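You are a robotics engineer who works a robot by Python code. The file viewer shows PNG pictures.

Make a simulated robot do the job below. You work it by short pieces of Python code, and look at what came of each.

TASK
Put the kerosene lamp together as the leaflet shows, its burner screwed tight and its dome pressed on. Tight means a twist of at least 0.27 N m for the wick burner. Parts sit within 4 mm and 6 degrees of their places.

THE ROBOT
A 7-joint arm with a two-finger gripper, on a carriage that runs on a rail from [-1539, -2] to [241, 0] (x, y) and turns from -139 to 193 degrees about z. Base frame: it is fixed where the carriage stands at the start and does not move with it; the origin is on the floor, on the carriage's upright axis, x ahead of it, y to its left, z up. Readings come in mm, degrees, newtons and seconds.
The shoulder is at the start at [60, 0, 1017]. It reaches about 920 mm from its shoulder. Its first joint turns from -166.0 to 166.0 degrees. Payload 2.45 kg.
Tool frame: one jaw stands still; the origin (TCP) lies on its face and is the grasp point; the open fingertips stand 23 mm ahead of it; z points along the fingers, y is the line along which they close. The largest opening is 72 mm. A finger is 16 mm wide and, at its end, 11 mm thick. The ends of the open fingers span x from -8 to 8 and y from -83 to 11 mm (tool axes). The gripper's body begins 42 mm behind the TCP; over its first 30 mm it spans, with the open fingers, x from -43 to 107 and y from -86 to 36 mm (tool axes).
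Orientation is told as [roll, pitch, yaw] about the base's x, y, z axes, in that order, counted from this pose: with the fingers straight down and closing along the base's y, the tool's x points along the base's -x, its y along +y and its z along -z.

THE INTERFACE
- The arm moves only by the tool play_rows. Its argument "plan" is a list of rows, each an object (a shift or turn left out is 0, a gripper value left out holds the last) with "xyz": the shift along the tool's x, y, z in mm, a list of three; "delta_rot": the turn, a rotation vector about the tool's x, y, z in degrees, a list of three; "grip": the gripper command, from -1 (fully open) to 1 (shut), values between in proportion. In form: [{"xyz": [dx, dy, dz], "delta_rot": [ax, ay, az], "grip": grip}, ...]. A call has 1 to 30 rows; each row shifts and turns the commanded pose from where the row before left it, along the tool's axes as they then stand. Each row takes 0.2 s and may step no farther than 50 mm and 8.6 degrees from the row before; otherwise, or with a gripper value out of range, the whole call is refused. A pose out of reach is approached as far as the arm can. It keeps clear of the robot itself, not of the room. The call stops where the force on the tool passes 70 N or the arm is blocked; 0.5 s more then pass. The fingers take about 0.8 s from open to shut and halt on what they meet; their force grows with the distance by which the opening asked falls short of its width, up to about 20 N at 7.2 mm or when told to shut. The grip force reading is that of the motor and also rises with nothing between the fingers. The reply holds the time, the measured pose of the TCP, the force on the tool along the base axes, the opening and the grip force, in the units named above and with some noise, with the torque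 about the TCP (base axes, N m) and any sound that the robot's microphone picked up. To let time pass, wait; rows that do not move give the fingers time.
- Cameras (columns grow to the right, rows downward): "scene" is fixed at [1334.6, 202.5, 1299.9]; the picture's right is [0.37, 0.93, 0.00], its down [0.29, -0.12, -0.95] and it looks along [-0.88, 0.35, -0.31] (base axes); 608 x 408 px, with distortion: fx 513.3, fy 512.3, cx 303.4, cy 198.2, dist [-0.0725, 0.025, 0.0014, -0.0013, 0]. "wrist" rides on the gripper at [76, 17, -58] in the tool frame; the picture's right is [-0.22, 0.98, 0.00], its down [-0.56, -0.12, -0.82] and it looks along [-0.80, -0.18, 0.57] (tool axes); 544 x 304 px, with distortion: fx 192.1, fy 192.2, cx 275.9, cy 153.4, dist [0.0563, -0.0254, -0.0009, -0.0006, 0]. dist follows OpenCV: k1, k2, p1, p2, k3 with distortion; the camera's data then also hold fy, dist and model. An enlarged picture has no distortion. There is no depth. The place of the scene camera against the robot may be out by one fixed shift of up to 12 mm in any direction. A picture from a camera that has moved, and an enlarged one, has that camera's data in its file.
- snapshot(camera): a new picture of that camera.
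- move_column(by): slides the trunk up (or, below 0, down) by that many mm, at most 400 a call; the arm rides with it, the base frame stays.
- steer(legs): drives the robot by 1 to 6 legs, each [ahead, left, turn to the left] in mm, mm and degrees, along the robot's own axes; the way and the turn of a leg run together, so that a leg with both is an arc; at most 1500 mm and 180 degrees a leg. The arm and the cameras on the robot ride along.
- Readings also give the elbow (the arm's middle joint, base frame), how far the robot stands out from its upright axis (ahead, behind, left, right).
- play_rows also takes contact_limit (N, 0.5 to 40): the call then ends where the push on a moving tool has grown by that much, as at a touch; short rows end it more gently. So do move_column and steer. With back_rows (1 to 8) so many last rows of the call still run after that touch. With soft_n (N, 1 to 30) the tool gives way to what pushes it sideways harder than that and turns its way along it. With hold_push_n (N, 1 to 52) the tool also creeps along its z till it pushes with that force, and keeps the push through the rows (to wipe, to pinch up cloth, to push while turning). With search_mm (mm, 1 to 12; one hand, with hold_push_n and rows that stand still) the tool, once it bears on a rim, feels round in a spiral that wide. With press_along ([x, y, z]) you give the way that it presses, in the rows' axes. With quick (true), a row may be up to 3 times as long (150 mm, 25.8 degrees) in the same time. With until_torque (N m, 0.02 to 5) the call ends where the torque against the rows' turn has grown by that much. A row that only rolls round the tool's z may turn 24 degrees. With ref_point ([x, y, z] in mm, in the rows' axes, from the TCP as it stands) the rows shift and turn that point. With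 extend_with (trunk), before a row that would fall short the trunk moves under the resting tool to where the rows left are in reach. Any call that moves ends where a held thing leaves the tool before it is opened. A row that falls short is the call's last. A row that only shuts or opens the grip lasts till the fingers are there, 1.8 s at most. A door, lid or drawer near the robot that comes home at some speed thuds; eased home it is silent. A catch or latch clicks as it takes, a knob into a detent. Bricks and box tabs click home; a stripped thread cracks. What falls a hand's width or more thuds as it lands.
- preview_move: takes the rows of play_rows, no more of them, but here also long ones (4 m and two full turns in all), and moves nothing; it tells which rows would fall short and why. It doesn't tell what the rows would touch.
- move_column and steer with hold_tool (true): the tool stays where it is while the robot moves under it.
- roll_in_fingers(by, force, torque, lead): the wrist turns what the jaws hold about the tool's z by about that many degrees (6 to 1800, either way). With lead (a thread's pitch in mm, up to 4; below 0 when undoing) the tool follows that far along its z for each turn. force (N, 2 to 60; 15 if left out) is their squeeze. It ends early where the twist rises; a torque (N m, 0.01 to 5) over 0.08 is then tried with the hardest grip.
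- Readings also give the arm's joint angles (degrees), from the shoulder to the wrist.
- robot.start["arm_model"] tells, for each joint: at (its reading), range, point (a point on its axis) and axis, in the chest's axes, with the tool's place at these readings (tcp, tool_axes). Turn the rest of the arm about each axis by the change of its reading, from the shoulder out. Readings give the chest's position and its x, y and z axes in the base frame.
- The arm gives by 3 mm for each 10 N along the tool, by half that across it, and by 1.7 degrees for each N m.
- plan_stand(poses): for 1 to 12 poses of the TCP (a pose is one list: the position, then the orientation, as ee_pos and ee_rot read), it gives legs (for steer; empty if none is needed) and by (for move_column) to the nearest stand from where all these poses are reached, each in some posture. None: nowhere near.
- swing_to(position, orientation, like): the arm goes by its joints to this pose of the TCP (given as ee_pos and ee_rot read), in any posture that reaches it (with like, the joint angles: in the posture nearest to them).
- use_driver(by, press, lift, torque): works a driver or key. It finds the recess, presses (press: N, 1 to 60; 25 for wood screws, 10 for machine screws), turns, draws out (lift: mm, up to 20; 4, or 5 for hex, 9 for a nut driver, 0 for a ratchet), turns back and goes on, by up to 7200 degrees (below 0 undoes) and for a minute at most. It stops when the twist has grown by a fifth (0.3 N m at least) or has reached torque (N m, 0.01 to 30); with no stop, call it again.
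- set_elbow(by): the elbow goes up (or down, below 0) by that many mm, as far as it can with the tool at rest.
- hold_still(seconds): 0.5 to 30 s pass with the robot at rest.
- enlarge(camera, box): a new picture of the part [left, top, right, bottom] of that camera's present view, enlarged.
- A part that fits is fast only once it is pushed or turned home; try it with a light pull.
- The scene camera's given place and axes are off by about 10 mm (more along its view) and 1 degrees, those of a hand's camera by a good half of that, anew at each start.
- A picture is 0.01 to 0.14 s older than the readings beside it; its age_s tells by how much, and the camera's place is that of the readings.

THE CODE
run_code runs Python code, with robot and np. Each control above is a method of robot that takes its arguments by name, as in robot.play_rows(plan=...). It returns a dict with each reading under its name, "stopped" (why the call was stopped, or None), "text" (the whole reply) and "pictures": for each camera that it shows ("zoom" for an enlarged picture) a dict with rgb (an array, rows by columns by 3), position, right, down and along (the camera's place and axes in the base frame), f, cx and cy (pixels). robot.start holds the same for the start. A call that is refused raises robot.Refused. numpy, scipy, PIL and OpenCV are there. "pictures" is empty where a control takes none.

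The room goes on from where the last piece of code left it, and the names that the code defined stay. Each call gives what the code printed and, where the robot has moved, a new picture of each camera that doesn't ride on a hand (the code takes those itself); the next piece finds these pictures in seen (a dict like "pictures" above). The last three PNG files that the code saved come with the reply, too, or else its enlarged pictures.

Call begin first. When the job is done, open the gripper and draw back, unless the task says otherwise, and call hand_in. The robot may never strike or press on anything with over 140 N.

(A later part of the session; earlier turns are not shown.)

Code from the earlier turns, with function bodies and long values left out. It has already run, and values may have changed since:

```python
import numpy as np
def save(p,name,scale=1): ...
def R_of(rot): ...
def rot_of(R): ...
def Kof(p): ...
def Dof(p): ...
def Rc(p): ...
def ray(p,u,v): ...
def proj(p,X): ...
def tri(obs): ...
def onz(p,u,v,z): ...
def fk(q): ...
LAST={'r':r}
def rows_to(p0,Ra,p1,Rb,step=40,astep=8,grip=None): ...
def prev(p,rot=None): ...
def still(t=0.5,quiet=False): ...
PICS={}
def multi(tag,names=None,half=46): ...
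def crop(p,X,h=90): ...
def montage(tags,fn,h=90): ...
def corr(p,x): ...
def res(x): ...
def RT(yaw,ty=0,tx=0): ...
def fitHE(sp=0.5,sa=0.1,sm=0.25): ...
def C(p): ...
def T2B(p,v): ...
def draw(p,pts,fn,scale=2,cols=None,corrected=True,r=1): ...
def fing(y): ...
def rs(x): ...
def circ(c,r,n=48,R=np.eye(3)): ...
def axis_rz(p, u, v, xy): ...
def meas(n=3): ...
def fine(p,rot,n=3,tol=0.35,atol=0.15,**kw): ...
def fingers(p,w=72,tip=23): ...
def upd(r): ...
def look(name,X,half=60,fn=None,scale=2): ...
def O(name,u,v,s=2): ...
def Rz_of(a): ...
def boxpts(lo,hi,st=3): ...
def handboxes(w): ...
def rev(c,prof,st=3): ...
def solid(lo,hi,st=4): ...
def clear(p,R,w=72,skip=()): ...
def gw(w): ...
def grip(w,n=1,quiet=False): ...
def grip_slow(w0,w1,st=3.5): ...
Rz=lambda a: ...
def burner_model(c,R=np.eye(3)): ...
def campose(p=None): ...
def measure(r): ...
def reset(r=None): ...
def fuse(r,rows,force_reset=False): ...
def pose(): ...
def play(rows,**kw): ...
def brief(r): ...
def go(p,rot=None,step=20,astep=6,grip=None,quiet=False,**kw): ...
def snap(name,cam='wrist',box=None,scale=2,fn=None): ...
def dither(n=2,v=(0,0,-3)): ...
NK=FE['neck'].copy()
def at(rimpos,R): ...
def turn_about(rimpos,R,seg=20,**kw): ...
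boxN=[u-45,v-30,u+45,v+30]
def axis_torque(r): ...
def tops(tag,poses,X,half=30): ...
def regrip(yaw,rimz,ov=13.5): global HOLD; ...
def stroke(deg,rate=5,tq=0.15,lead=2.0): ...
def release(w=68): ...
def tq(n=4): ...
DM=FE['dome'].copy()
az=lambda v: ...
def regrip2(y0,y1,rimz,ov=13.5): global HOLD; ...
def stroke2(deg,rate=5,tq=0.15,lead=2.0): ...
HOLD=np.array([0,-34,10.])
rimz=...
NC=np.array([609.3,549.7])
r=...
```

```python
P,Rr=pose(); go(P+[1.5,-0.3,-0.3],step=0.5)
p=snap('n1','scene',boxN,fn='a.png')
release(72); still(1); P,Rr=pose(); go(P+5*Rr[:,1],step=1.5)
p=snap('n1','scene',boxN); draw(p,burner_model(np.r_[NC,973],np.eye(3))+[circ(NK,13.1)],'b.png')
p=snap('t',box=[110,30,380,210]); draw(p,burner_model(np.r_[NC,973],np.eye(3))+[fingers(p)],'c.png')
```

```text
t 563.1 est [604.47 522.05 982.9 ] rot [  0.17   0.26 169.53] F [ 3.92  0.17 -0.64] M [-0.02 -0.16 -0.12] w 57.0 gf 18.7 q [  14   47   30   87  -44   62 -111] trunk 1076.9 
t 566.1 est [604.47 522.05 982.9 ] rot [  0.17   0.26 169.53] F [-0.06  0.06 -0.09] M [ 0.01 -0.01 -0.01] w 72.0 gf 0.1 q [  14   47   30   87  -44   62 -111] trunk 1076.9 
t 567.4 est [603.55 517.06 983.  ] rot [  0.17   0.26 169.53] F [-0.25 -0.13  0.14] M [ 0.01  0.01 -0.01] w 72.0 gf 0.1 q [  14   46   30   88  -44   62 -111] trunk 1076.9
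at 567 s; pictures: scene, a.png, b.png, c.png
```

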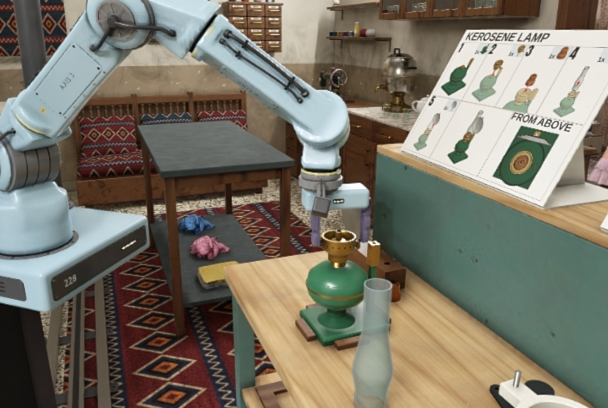

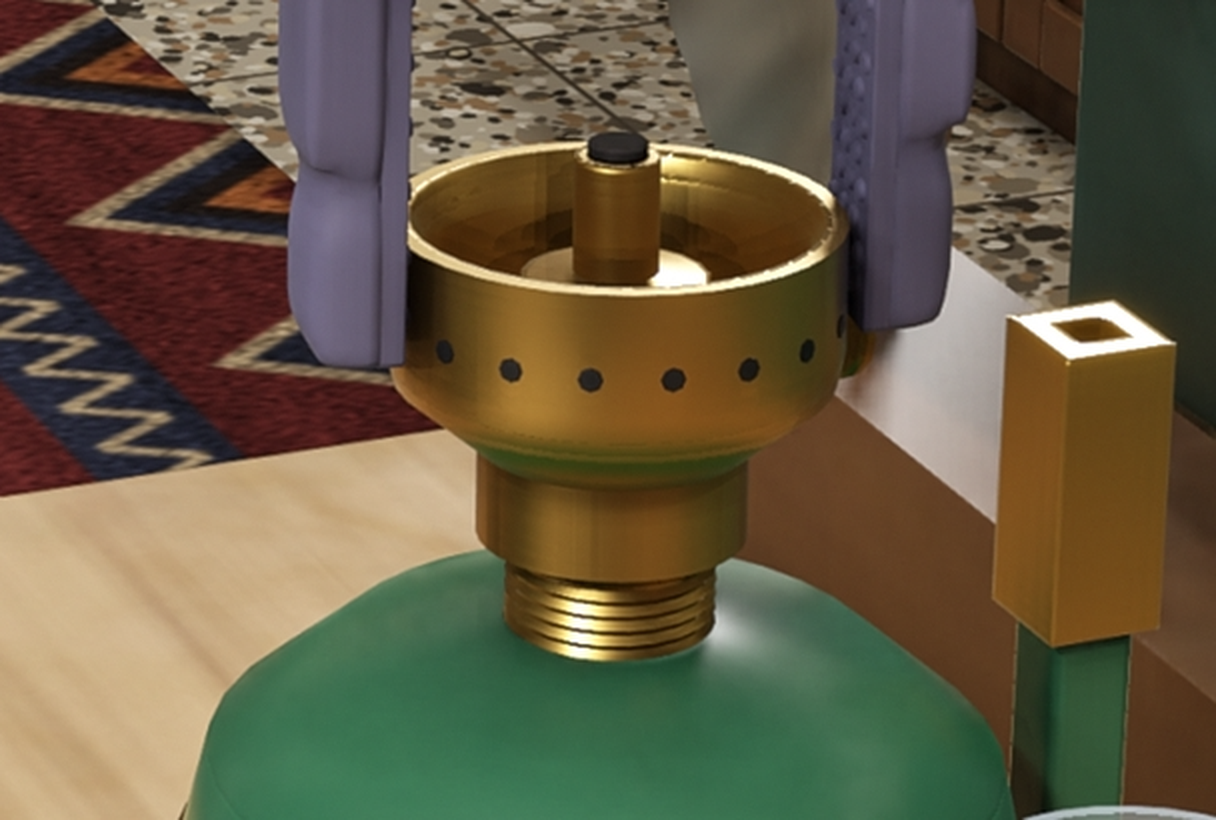

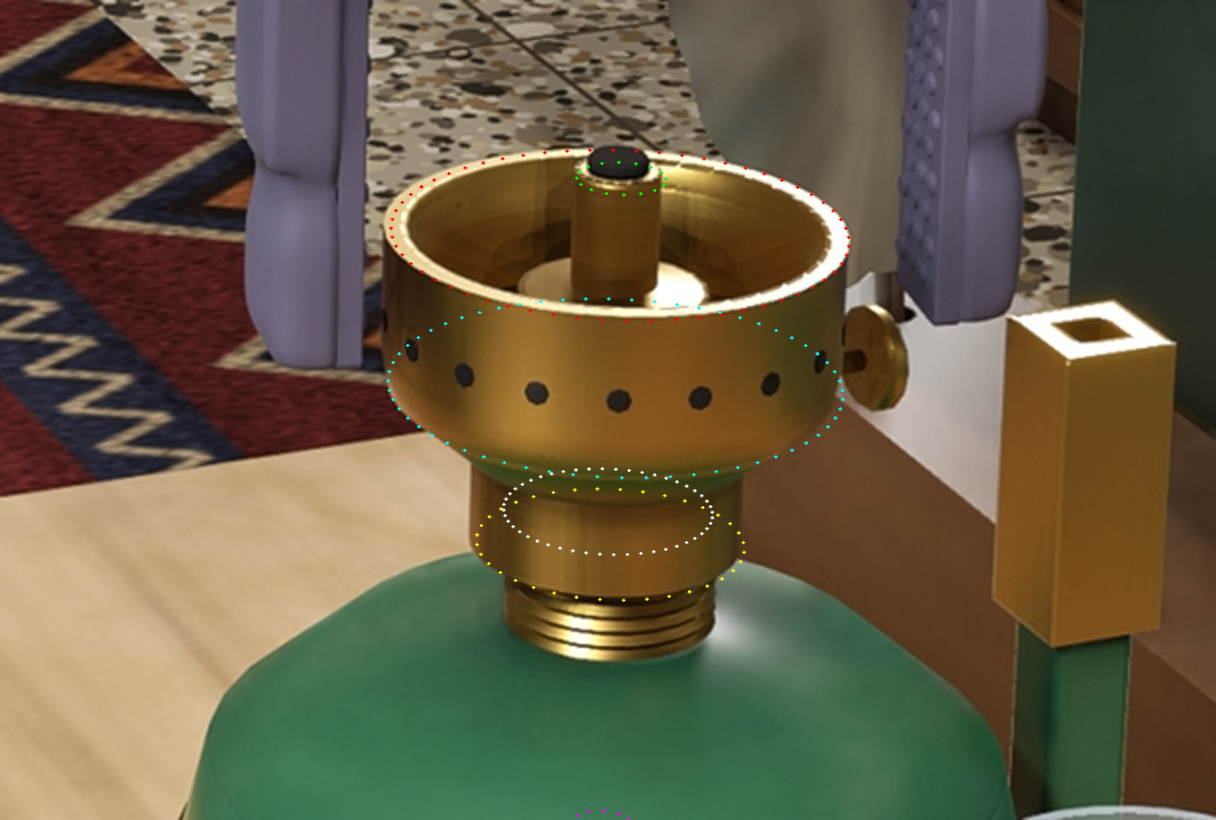

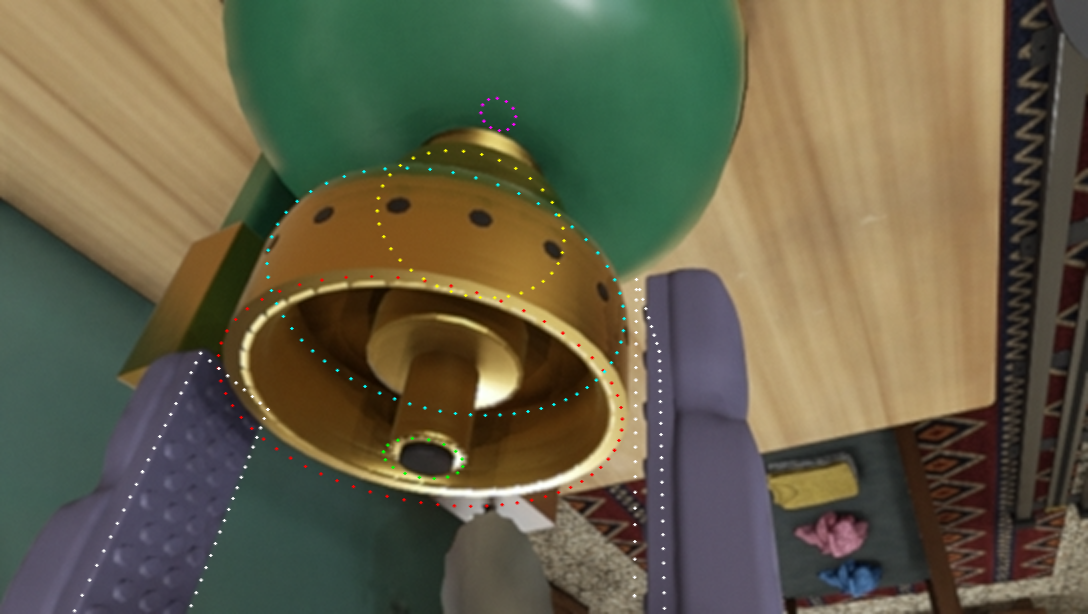

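```python
NC=np.array([608.3,550.0])
def knob_az(p,u,v,c,s=2):
    o,d=ray(C(p),(u+.5)/s-.5,(v+.5)/s-.5); oo=o[:2]-np.array(c[:2])
    ts=np.roots([d[:2]@d[:2],2*oo@d[:2],oo@oo-39.0**2]); return [(round(float(az((o+t*d)[:2]-c[:2])),1),round(float((o+t*d)[2]),1)) for t in np.real(ts)]
print(knob_az(PICS['n1'],876,357,NC))
r=regrip2(165,165,973)
P,Rr=pose(); r=go(P+[0,0,12],step=0.8,contact_limit=2.5)
if not r['stopped']:
    turn_about(np.r_[NC,985],RT(58)); dither(1,(0,0,-2))
p=snap('n1','scene',boxN); P,Rr=pose(); draw(p,burner_model(P+Rr@HOLD,Rr@np.diag([-1,1,-1]))+[circ(np.r_[NC,935.3],13.1)],'b.png')
p=snap('t',box=[110,30,380,210]); draw(p,burner_model(P+Rr@HOLD,Rr@np.diag([-1,1,-1]))+[np.vstack([circ(np.r_[NC,935.3],13.1),circ(np.r_[NC,920.3],13.1)])],'c.png')
```

```text
[(94.9, 948.7), (27.8, 966.7)]
t 572.3 est [600.63 522.01 983.15] rot [ -0.04  -0.04 165.17] F [0.19 0.16 0.08] M [ 0.03 -0.02  0.02] w 56.3 gf 19.2 q [  13   46   29   88  -43   62 -107] trunk 1076.9 
t 575.9 est [600.58 521.98 995.41] rot [ -0.04  -0.04 165.17] F [ 0.23 -0.53 -0.94] M [-0.04  0.03  0.03] w 56.0 gf 19.1 q [  13   46   29   87  -43   64 -108] trunk 1076.9 
t 580.1 est [584.43 565.79 994.46] rot [ 0.37 -0.13 57.93] F [-0.07 -0.47 -0.51] M [ 0.03  0.04 -0.01] w 56.0 gf 19.4 q [ -6  46   4  79 -21  64 -14] trunk 1076.9
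at 581 s; pictures: scene, b.png, c.png
```

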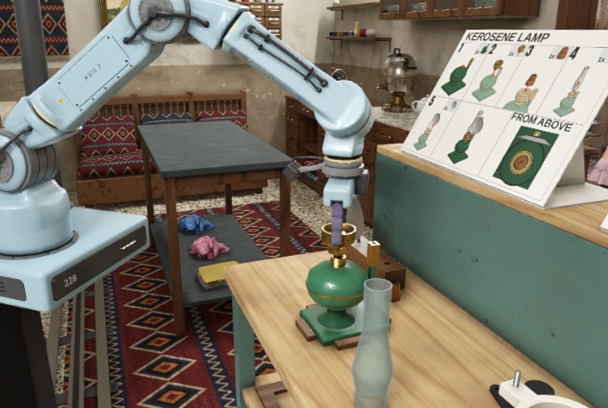

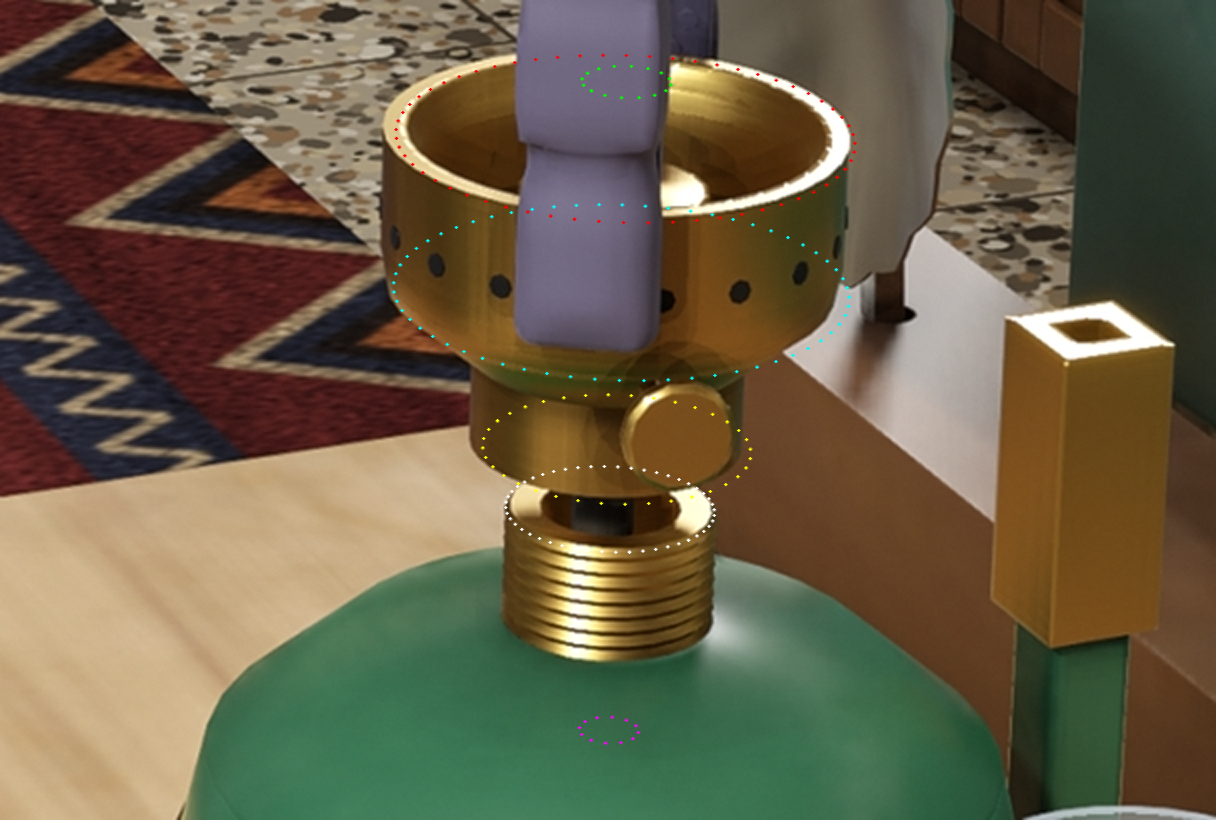

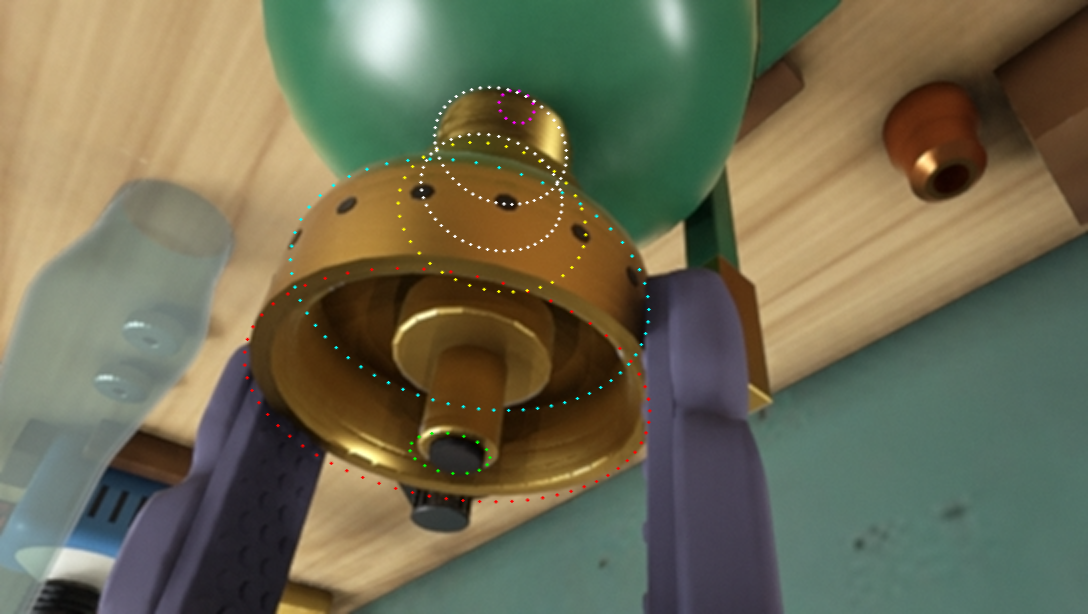

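```python
HOLD=np.array([1.1,-28.1,10.]); P,Rr=pose(); c=P+Rr@HOLD; ka=knob_az(PICS['n1'],682,436,c); print(c,ka)
k=[a for a,z in ka if abs(z-961)<6][0]; yw=rot_of(Rr)[2]+(-10-k); print(yw)
go(at(np.r_[NC,981],RT(yw)),RT(yw),step=1.5)
r=go(at(np.r_[NC,964],RT(yw)),RT(yw),step=0.7,contact_limit=3)
still(0.5)
p=snap('n1','scene',boxN); P,Rr=pose(); print('rim',P+Rr@HOLD); draw(p,burner_model(P+Rr@HOLD,Rr@np.diag([-1,1,-1]))+[circ(np.r_[NC,935.3],13.1)],'b.png')
```

```text
[606.59 550.25 985.11] [(139.1, 928.5), (-13.0, 961.3)]
60.9252049736376
t 582.5 est [584.03 564.61 991.19] rot [ 0.02  0.1  61.06] F [ 0.32 -0.05 -1.1 ] M [ 0.02  0.01 -0.01] w 56.0 gf 19.4 q [ -6  46   5  80 -22  64 -16] trunk 1076.9 
  >> 585.3 ["stopped in row 11: the force on the tool changed by as much as was asked; the commanded pose now lies on the row's line, as far along as the tool got"]
t 585.3 est [585.31 564.55 984.68] rot [ 0.02  0.27 61.17] F [ 0.4  1.2 -0.4] M [ 0.01 -0.02  0.01] w 56.0 gf 19.3 q [ -6  47   5  80 -21  63 -16] trunk 1076.9 STOP
t 585.8 est [585.31 564.55 984.68] rot [ 0.02  0.27 61.17] F [ 0.12 -0.43 -0.9 ] M [ 0.03  0.   -0.03] w 56.0 gf 18.8 q [ -6  47   5  80 -21  63 -16] trunk 1076.9 
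rim [609.37 550.   974.67]
at 586 s; pictures: scene, b.png
```

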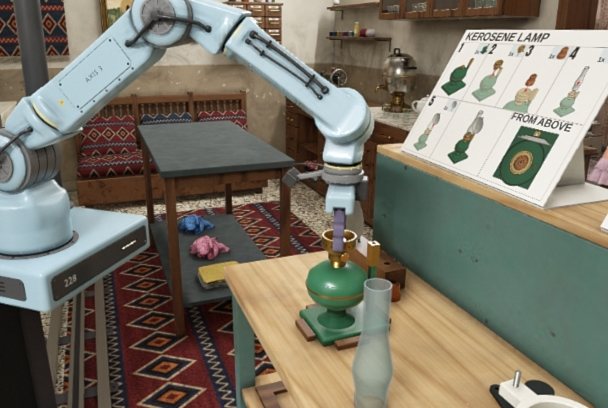

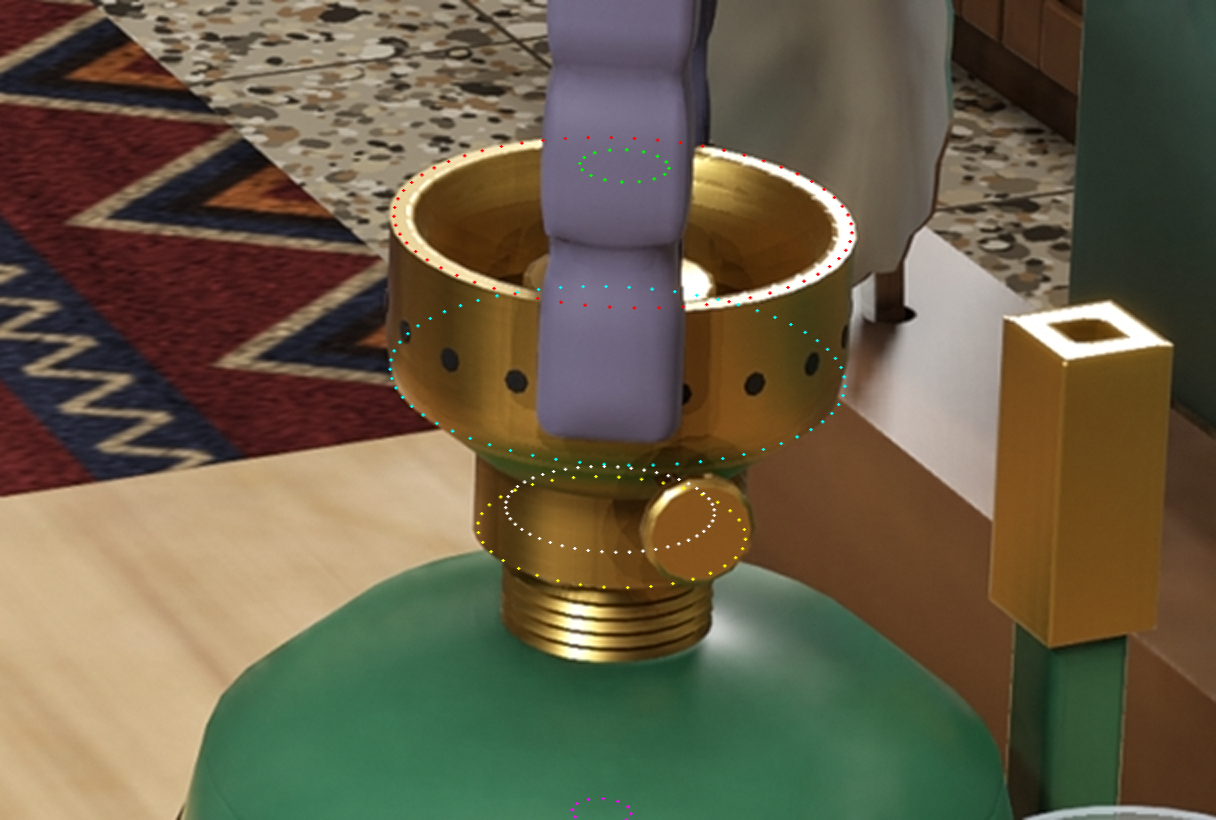

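```python
r=play([{}]*10,hold_push_n=4); brief(r); P,Rr=pose(); print('rim',P+Rr@HOLD)
p=snap('n1','scene',boxN,fn='a.png')
for k in range(3):
    r=play([{'delta_rot':[0,0,5]}]*10+[{},{}],ref_point=[1.1,-28.1,0],hold_push_n=4,until_torque=0.25)
    brief(r); P,Rr=pose(); print('   rim',P+Rr@HOLD,'Taxis',axis_torque(r))
    if r['stopped']: break
p=snap('n1','scene',boxN); draw(p,burner_model(P+Rr@HOLD,Rr@np.diag([-1,1,-1]))+[circ(NK,13.1)],'b.png')
```

```text
t 587.9 est [584.06 564.01 984.05] rot [ 0.04  0.16 61.24] F [-0.22 -0.28  2.67] M [-0.02  0.02  0.03] w 56.0 gf 18.8 q [ -6  47   5  80 -21  63 -16] trunk 1076.9 
rim [608.14 549.51 974.03]
t 590.6 est [603.07 578.84 982.61] rot [-0.17 -0.25 11.07] F [0.11 0.11 2.95] M [-0.04  0.03  0.03] w 56.0 gf 18.3 q [-12  50  -8  74 -11  67  24] trunk 1076.9 
   rim [607.43 551.03 972.68] Taxis 0.026386045863578657
t 593.3 est [627.29 572.03 983.03] rot [ -0.1   -0.19 -39.28] F [-0.32  2.91  3.33] M [0.   0.   0.02] w 56.0 gf 18.6 q [-16  52 -21  72   0  70  64] trunk 1076.9 
   rim [608.66 550.94 973.08] Taxis 0.07852646599661789
t 595.9 est [636.79 549.71 982.68] rot [  0.03  -0.02 -89.2 ] F [0.04 3.18 3.05] M [ 0.01  0.03 -0.03] w 56.0 gf 18.3 q [-22  53 -34  76  12  71 103] trunk 1076.9 
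   rim [608.69 550.41 972.66] Taxis 0.05901582937522583
at 596 s; pictures: scene, a.png, b.png
```

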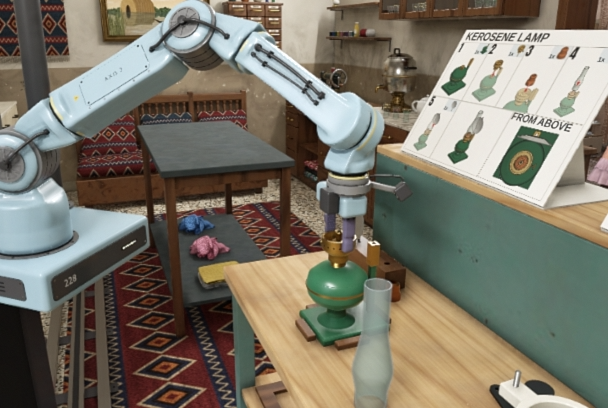

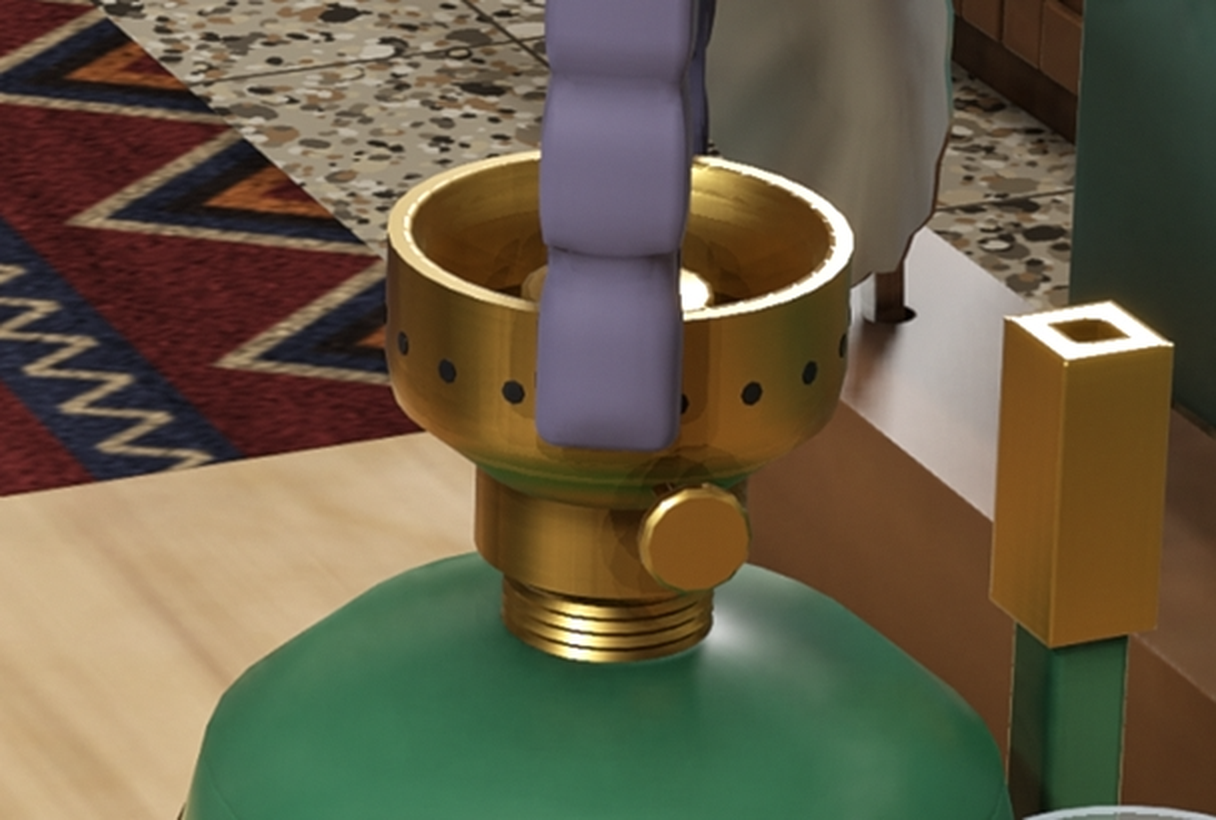

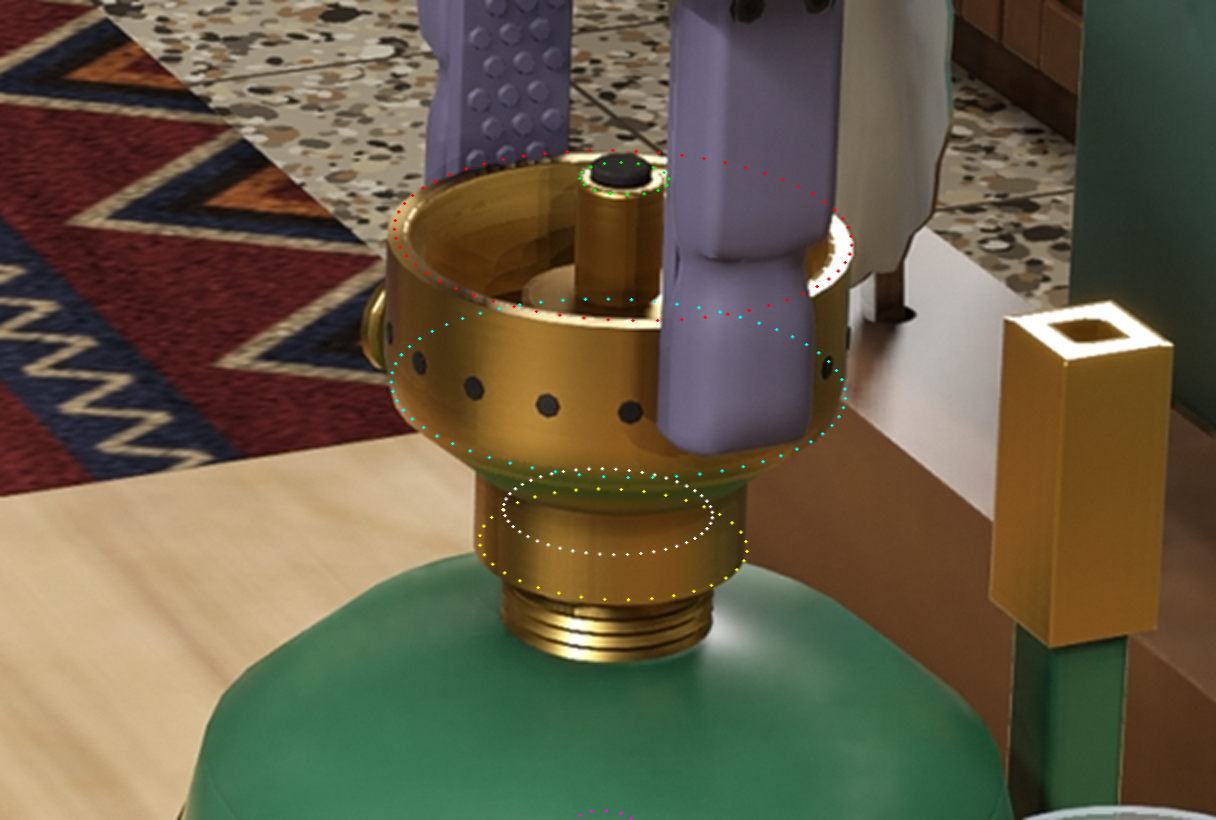

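```python
NC=np.array([608.5,550.3]); y0=-89
for rimz in (972.3,970.8,969.3):
    release(); r=regrip2(y0,165,rimz)
    if r['stopped']: break
    r=stroke2(260,tq=0.2,lead=2.0); y0=-95
    if r['stopped']: break
p=snap('n1','scene',boxN,fn='b.png')
```

```text
t 604.2 est [587.48 576.51 979.77] rot [-0.2  -0.03 38.24] F [ 0.15 -0.05  0.  ] M [0.   0.04 0.  ] w 68.3 gf 0.1 q [-10  49  -2  77 -16  64   3] trunk 1076.9 
t 609.1 est [600.22 515.51 983.26] rot [  0.18  -0.09 165.06] F [-0.18 -0.07  0.49] M [0.01 0.   0.04] w 68.3 gf 0.1 q [  13   46   28   88  -42   61 -107] trunk 1076.9 
t 613.2 est [601.15 522.22 981.96] rot [  0.   0. 165.] F [ 0.2  -3.19  0.33] M [ 0.07 -0.01  0.01] w 57.0 gf 19.5 q [  12   46   28   87  -42   62 -107] trunk 1076.9 
   yaw 74.8 rim [609.32 550.62 971.58] F [-0.94 -1.83 -0.23] T 0.037 w 57.0
   yaw -15.1 rim [608.76 552.02 970.78] F [ 0.43 -6.19  0.01] T 0.052 w 57.0
   yaw -94.5 rim [608.07 551.63 970.71] F [-0.93 -5.52  0.14] T 0.081 w 57.0
t 635.8 est [587.99 579.18 981.46] rot [ 0.38  0.05 34.61] F [-0.18  0.01  0.14] M [-0.01 -0.01 -0.01] w 68.1 gf 0.1 q [-10  49  -2  76 -15  64   6] trunk 1077.3 
t 640.8 est [599.76 516.46 980.86] rot [  0.14   0.19 165.15] F [-0.09 -0.08  0.22] M [ 0.01  0.02 -0.01] w 68.1 gf 0.1 q [  12   46   28   88  -42   61 -107] trunk 1077.3 
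t 644.8 est [601.38 522.71 981.33] rot [  0.   0. 165.] F [ 0.03  0.07 -0.09] M [0.01 0.02 0.01] w 55.5 gf 19.5 q [  12   46   28   87  -42   61 -107] trunk 1077.3 
   yaw 74.9 rim [609.25 550.22 971.9 ] F [-0.66 -2.52 -0.01] T 0.022 w 55.5
   yaw -15.1 rim [609.1  549.67 972.12] F [-1.58 -3.61  0.21] T 0.036 w 55.5
   yaw -94.6 rim [608.9  549.24 970.96] F [-2.11 -5.26  0.01] T 0.080 w 55.5
t 668.7 est [588.71 579.89 979.7 ] rot [ 0.2  -0.02 34.96] F [-0.06  0.05  0.02] M [ 0.   -0.01  0.02] w 67.7 gf 0.2 q [-10  49  -2  76 -16  64   6] trunk 1077.9 
t 673.6 est [599.01 516.5  979.94] rot [ -0.05   0.21 164.61] F [-0.01 -0.18  0.54] M [-0.02 -0.03  0.  ] w 67.7 gf 0.1 q [  13   46   28   89  -42   60 -106] trunk 1077.9 
t 677.7 est [601.41 521.91 979.64] rot [ -0.05  -0.15 165.05] F [0.92 2.05 0.05] M [-0.02 -0.03  0.01] w 57.1 gf 18.9 q [  12   47   28   87  -42   62 -107] trunk 1077.9 
   yaw 75.4 rim [610.04 550.12 969.14] F [-0.91  0.68  0.44] T 0.048 w 57.1
   yaw -14.7 rim [609.25 548.87 968.77] F [ 0.17 -3.96  0.02] T 0.067 w 57.1
   yaw -94.8 rim [609.35 550.05 969.1 ] F [-2.72 -3.29 -0.11] T 0.080 w 57.1
at 693 s; pictures: scene, b.png
```

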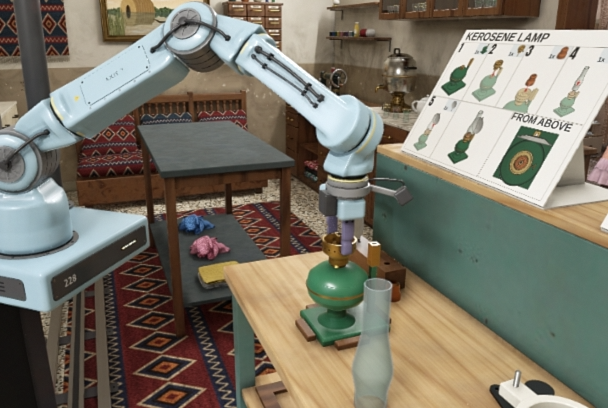

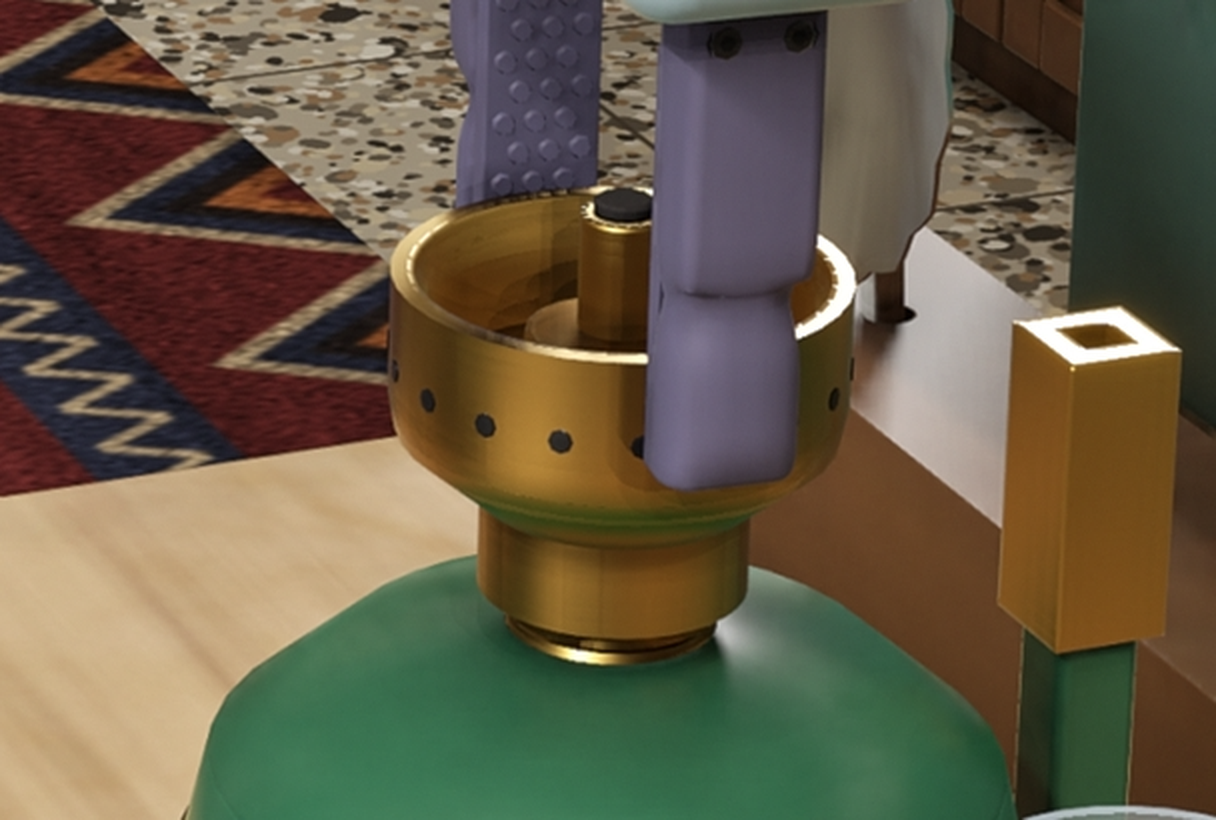

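```python
NC=np.array([609.2,549.8])
release(); r=regrip2(-95,130,967.9,ov=14)
if not r['stopped']: r=stroke2(100,rate=4,tq=0.16)
if not r['stopped']: r=stroke2(108,rate=2,tq=0.16)
p=snap('n1','scene',boxN,fn='b.png')
```

```text
t 700.9 est [597.72 583.01 977.57] rot [-0.16  0.12 17.62] F [ 0.52 -0.1  -0.11] M [-0.01 -0.02  0.01] w 68.0 gf 0.1 q [-12  50  -6  74 -12  66  20] trunk 1077.9 
t 705.3 est [582.87 524.07 978.72] rot [  0.04  -0.23 129.62] F [-0.12  0.01  0.11] M [ 0.03  0.   -0.01] w 68.0 gf 0.0 q [  7  44  21  89 -34  58 -73] trunk 1077.9 
t 709.6 est [586.87 531.26 977.08] rot [  0.03  -0.14 130.08] F [ 1.26 -0.08  0.13] M [-0.01 -0.02 -0.02] w 56.5 gf 19.4 q [  6  46  20  87 -35  59 -74] trunk 1077.9 
   yaw 58.2 rim [610.84 551.73 967.21] F [ 4.54 -1.62  0.16] T 0.022 w 55.4
   yaw 30.4 rim [611.78 550.14 966.88] F [ 3.71 -1.53  0.  ] T 0.073 w 55.4
  >> 722.4 ['stopped in row 18: the torque grew by the amount asked; the commanded pose is now the measured one']
   yaw -4.3 rim [611.61 548.76 966.88] F [ 1.8 -2.6  0. ] T -0.145 w 55.4
at 722 s; pictures: scene, b.png
```

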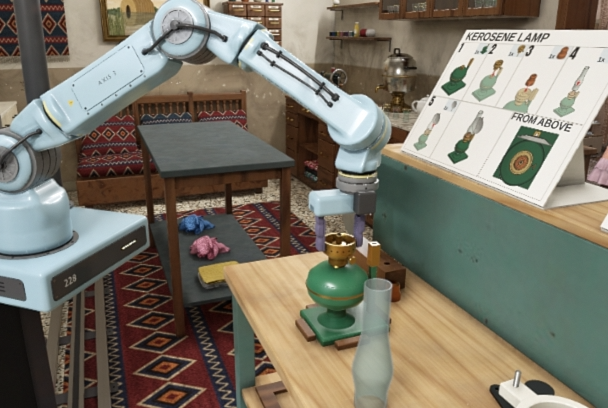

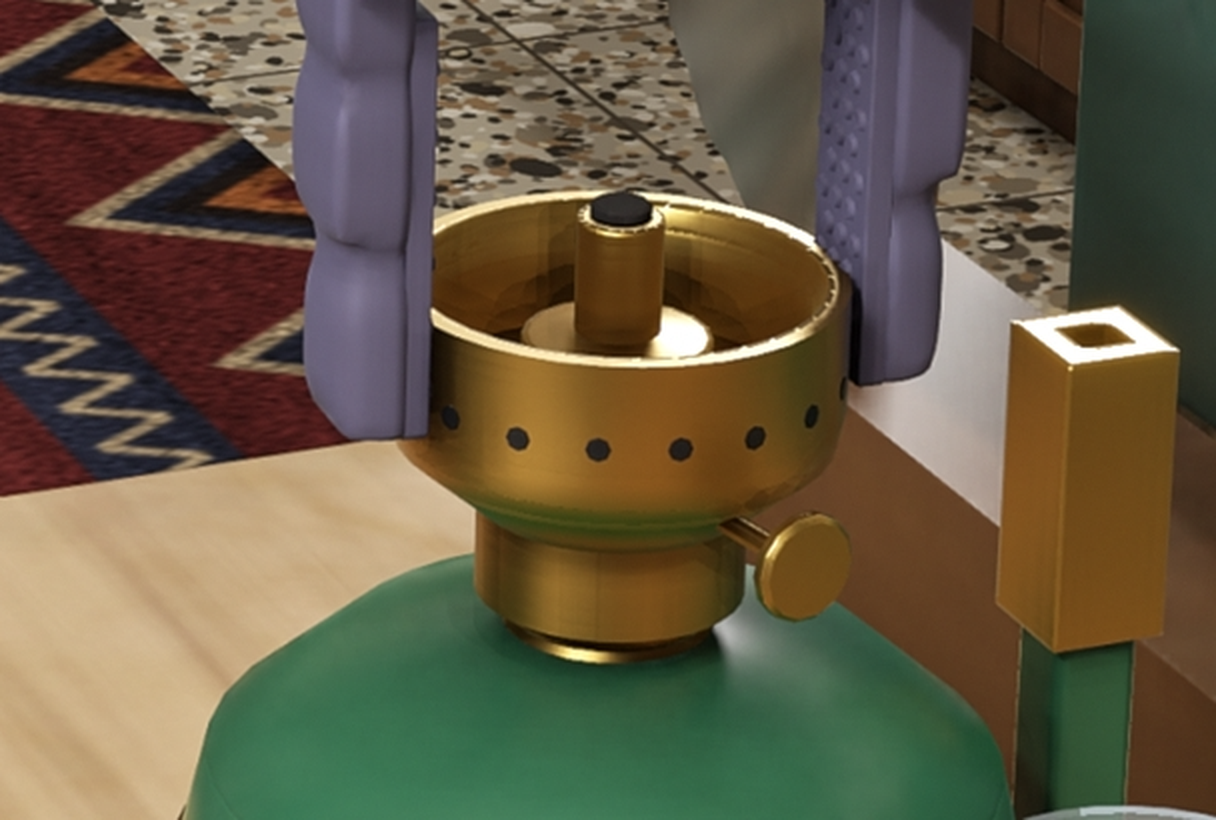

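```python
print(knob_az(PICS['n1'],803,566,[609.4,549.6]))
tot=0;hist=[]
for k in range(40):
    r=upd(robot.play_rows(plan=[{'delta_rot':[0,0,0.25]},{'delta_rot':[0,0,0.25]},{},{}],ref_point=[0,-28.2,0])); tot+=0.5
    T,F=tq(3); hist.append(T); print(tot,'T %.3f'%T,F,r['ee_rot'][2],r['grip_width'],LAST['r']['moment'][2])
    if (len(hist)>1 and np.mean(hist[-2:])>0.365) or T>0.42 or r['stopped']: break
reset()
p=snap('n1','scene',boxN,fn='b.png')
```

```text
[(113.3, 915.5), (10.5, 943.2)]
0.5 T -0.057 [ 2.81 -1.28 -0.19] -4.3 55.4 -0.01
1.0 T 0.140 [ 3.13 -1.56 -0.02] -4.4 55.4 0.21
1.5 T 0.195 [ 0.53 -0.35  0.39] -5.1 55.4 0.18
2.0 T 0.159 [ 2.1  -1.69  2.49] -5.6 55.4 0.21
2.5 T 0.197 [ 0.55 -0.38  0.09] -5.7 55.4 0.18
3.0 T 0.172 [ 2.77 -0.86 -0.11] -6.4 55.4 0.27
3.5 T 0.217 [ 2.93 -0.92  0.15] -6.9 55.4 0.28
4.0 T 0.252 [ 0.5  -3.64  0.34] -7.6 55.4 0.27
4.5 T 0.242 [ 0.98 -3.62  0.52] -8.1 55.4 0.27
5.0 T 0.263 [-0.7  -3.14  0.04] -8.8 55.4 0.24
5.5 T 0.238 [ 0.3  -3.24  0.61] -8.8 55.4 0.27
6.0 T 0.271 [ 0.41 -0.38 -0.06] -9.4 55.4 0.27
6.5 T 0.261 [ 1.01 -0.3  -0.06] -9.8 55.4 0.28
7.0 T 0.316 [-0.94 -3.16  0.12] -10.4 55.4 0.32
7.5 T 0.305 [-0.44 -3.31  0.27] -10.9 55.4 0.32
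8.0 T 0.305 [ 1.35 -3.8   0.49] -11.4 55.4 0.31
8.5 T 0.326 [-0.34 -3.34  0.46] -11.8 55.4 0.32
9.0 T 0.328 [-0.18 -3.47  0.07] -12.3 55.4 0.32
9.5 T 0.281 [ 2.9  -1.09  0.16] -12.7 55.4 0.34
10.0 T 0.405 [-0.33 -3.44  0.62] -13.4 55.4 0.42
10.5 T 0.326 [ 2.85 -1.07  0.03] -13.7 55.4 0.4
at 773 s; pictures: scene, b.png
```

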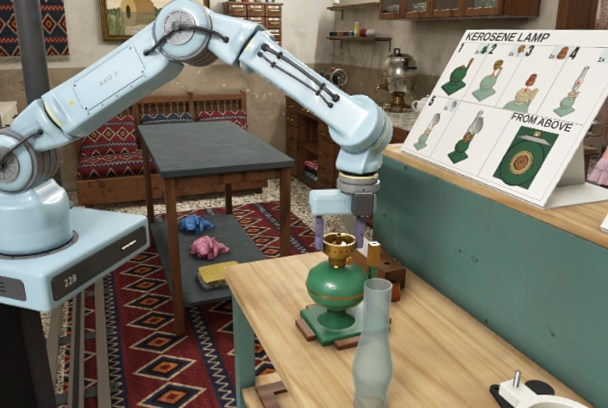

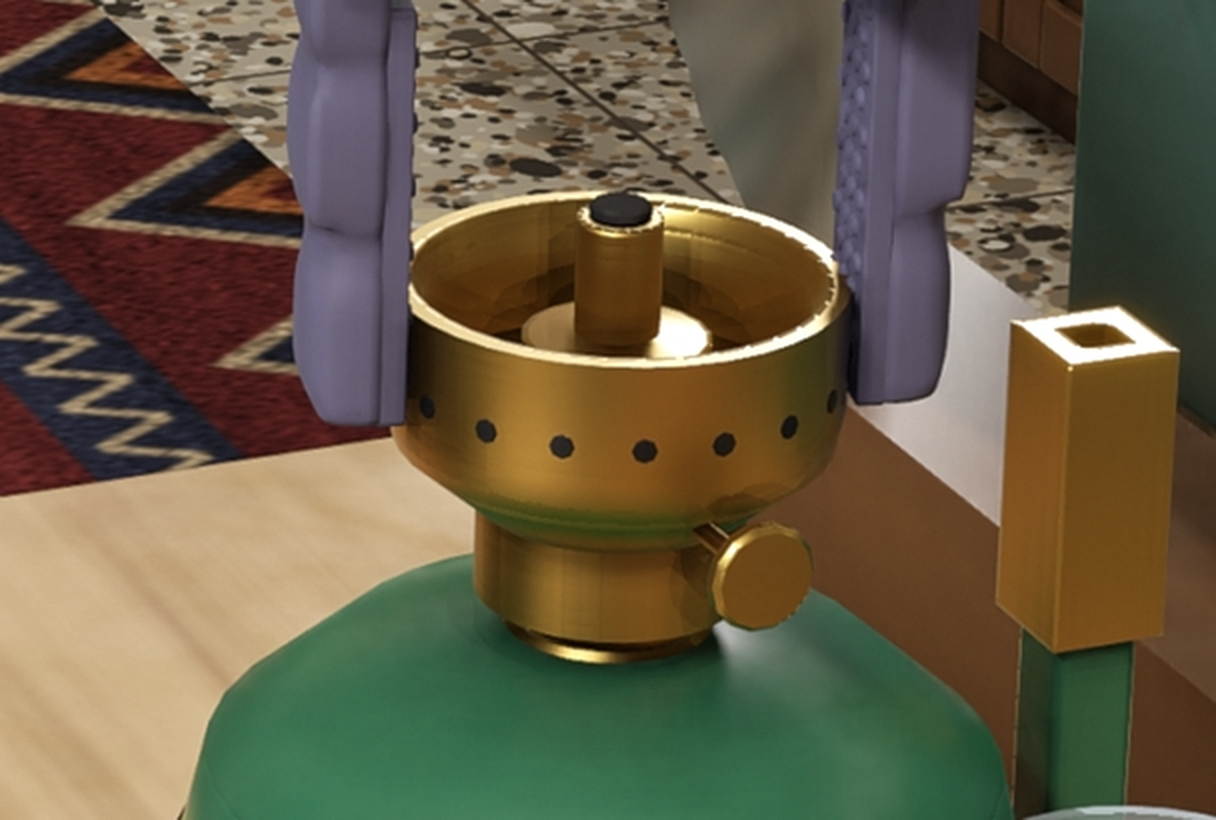

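```python
r=upd(robot.play_rows(plan=[{'delta_rot':[0,0,0.25]}]*6+[{},{}],ref_point=[0,-28.2,0]))
print('tight',tq(8),LAST['r']['moment'])
release(72); print('free',tq(3),LAST['r']['moment']); reset()
P,Rr=pose()
go(P+5*Rr[:,1],step=1.5); P,Rr=pose()
go(P+[0,0,70],step=6,contact_limit=5)
p=snap('n1','scene',boxN,fn='b.png')
go([560,600,1040],RT(80,0),step=10); dither(1)
look('d0',DM,50,'a.png')
snap('d0f',fn='c.png')
```

```text
tight (np.float64(0.34430605981249307), array([ 2.63, -1.3 ,  0.  ])) [-0.03, 0.01, 0.4]
free (np.float64(-0.0021674356017025646), array([-0.04, -0.01,  0.05])) [-0.02, -0.01, 0.0]
t 783.3 est [620.12 581.72 976.23] rot [ -0.18   0.07 -16.25] F [-0.26  0.2  -0.08] M [-0.05 -0.01  0.02] w 71.9 gf 0.1 q [-14  53 -16  70  -5  70  45] trunk 1077.9 
t 786.6 est [ 619.39  582.93 1046.48] rot [ -0.17   0.04 -16.28] F [-0.24 -0.12 -0.25] M [-0.03  0.   -0.03] w 71.9 gf 0.1 q [-15  49 -17  66  -9  80  42] trunk 1077.9 
t 790.5 est [ 560.84  599.21 1040.34] rot [-0.2   0.07 80.42] F [-0.33  0.22 -0.3 ] M [ 0.02  0.   -0.03] w 71.9 gf 0.0 q [ -9  46   6  71 -26  75 -35] trunk 1077.9
at 792 s; pictures: scene, b.png, a.png, c.png
```

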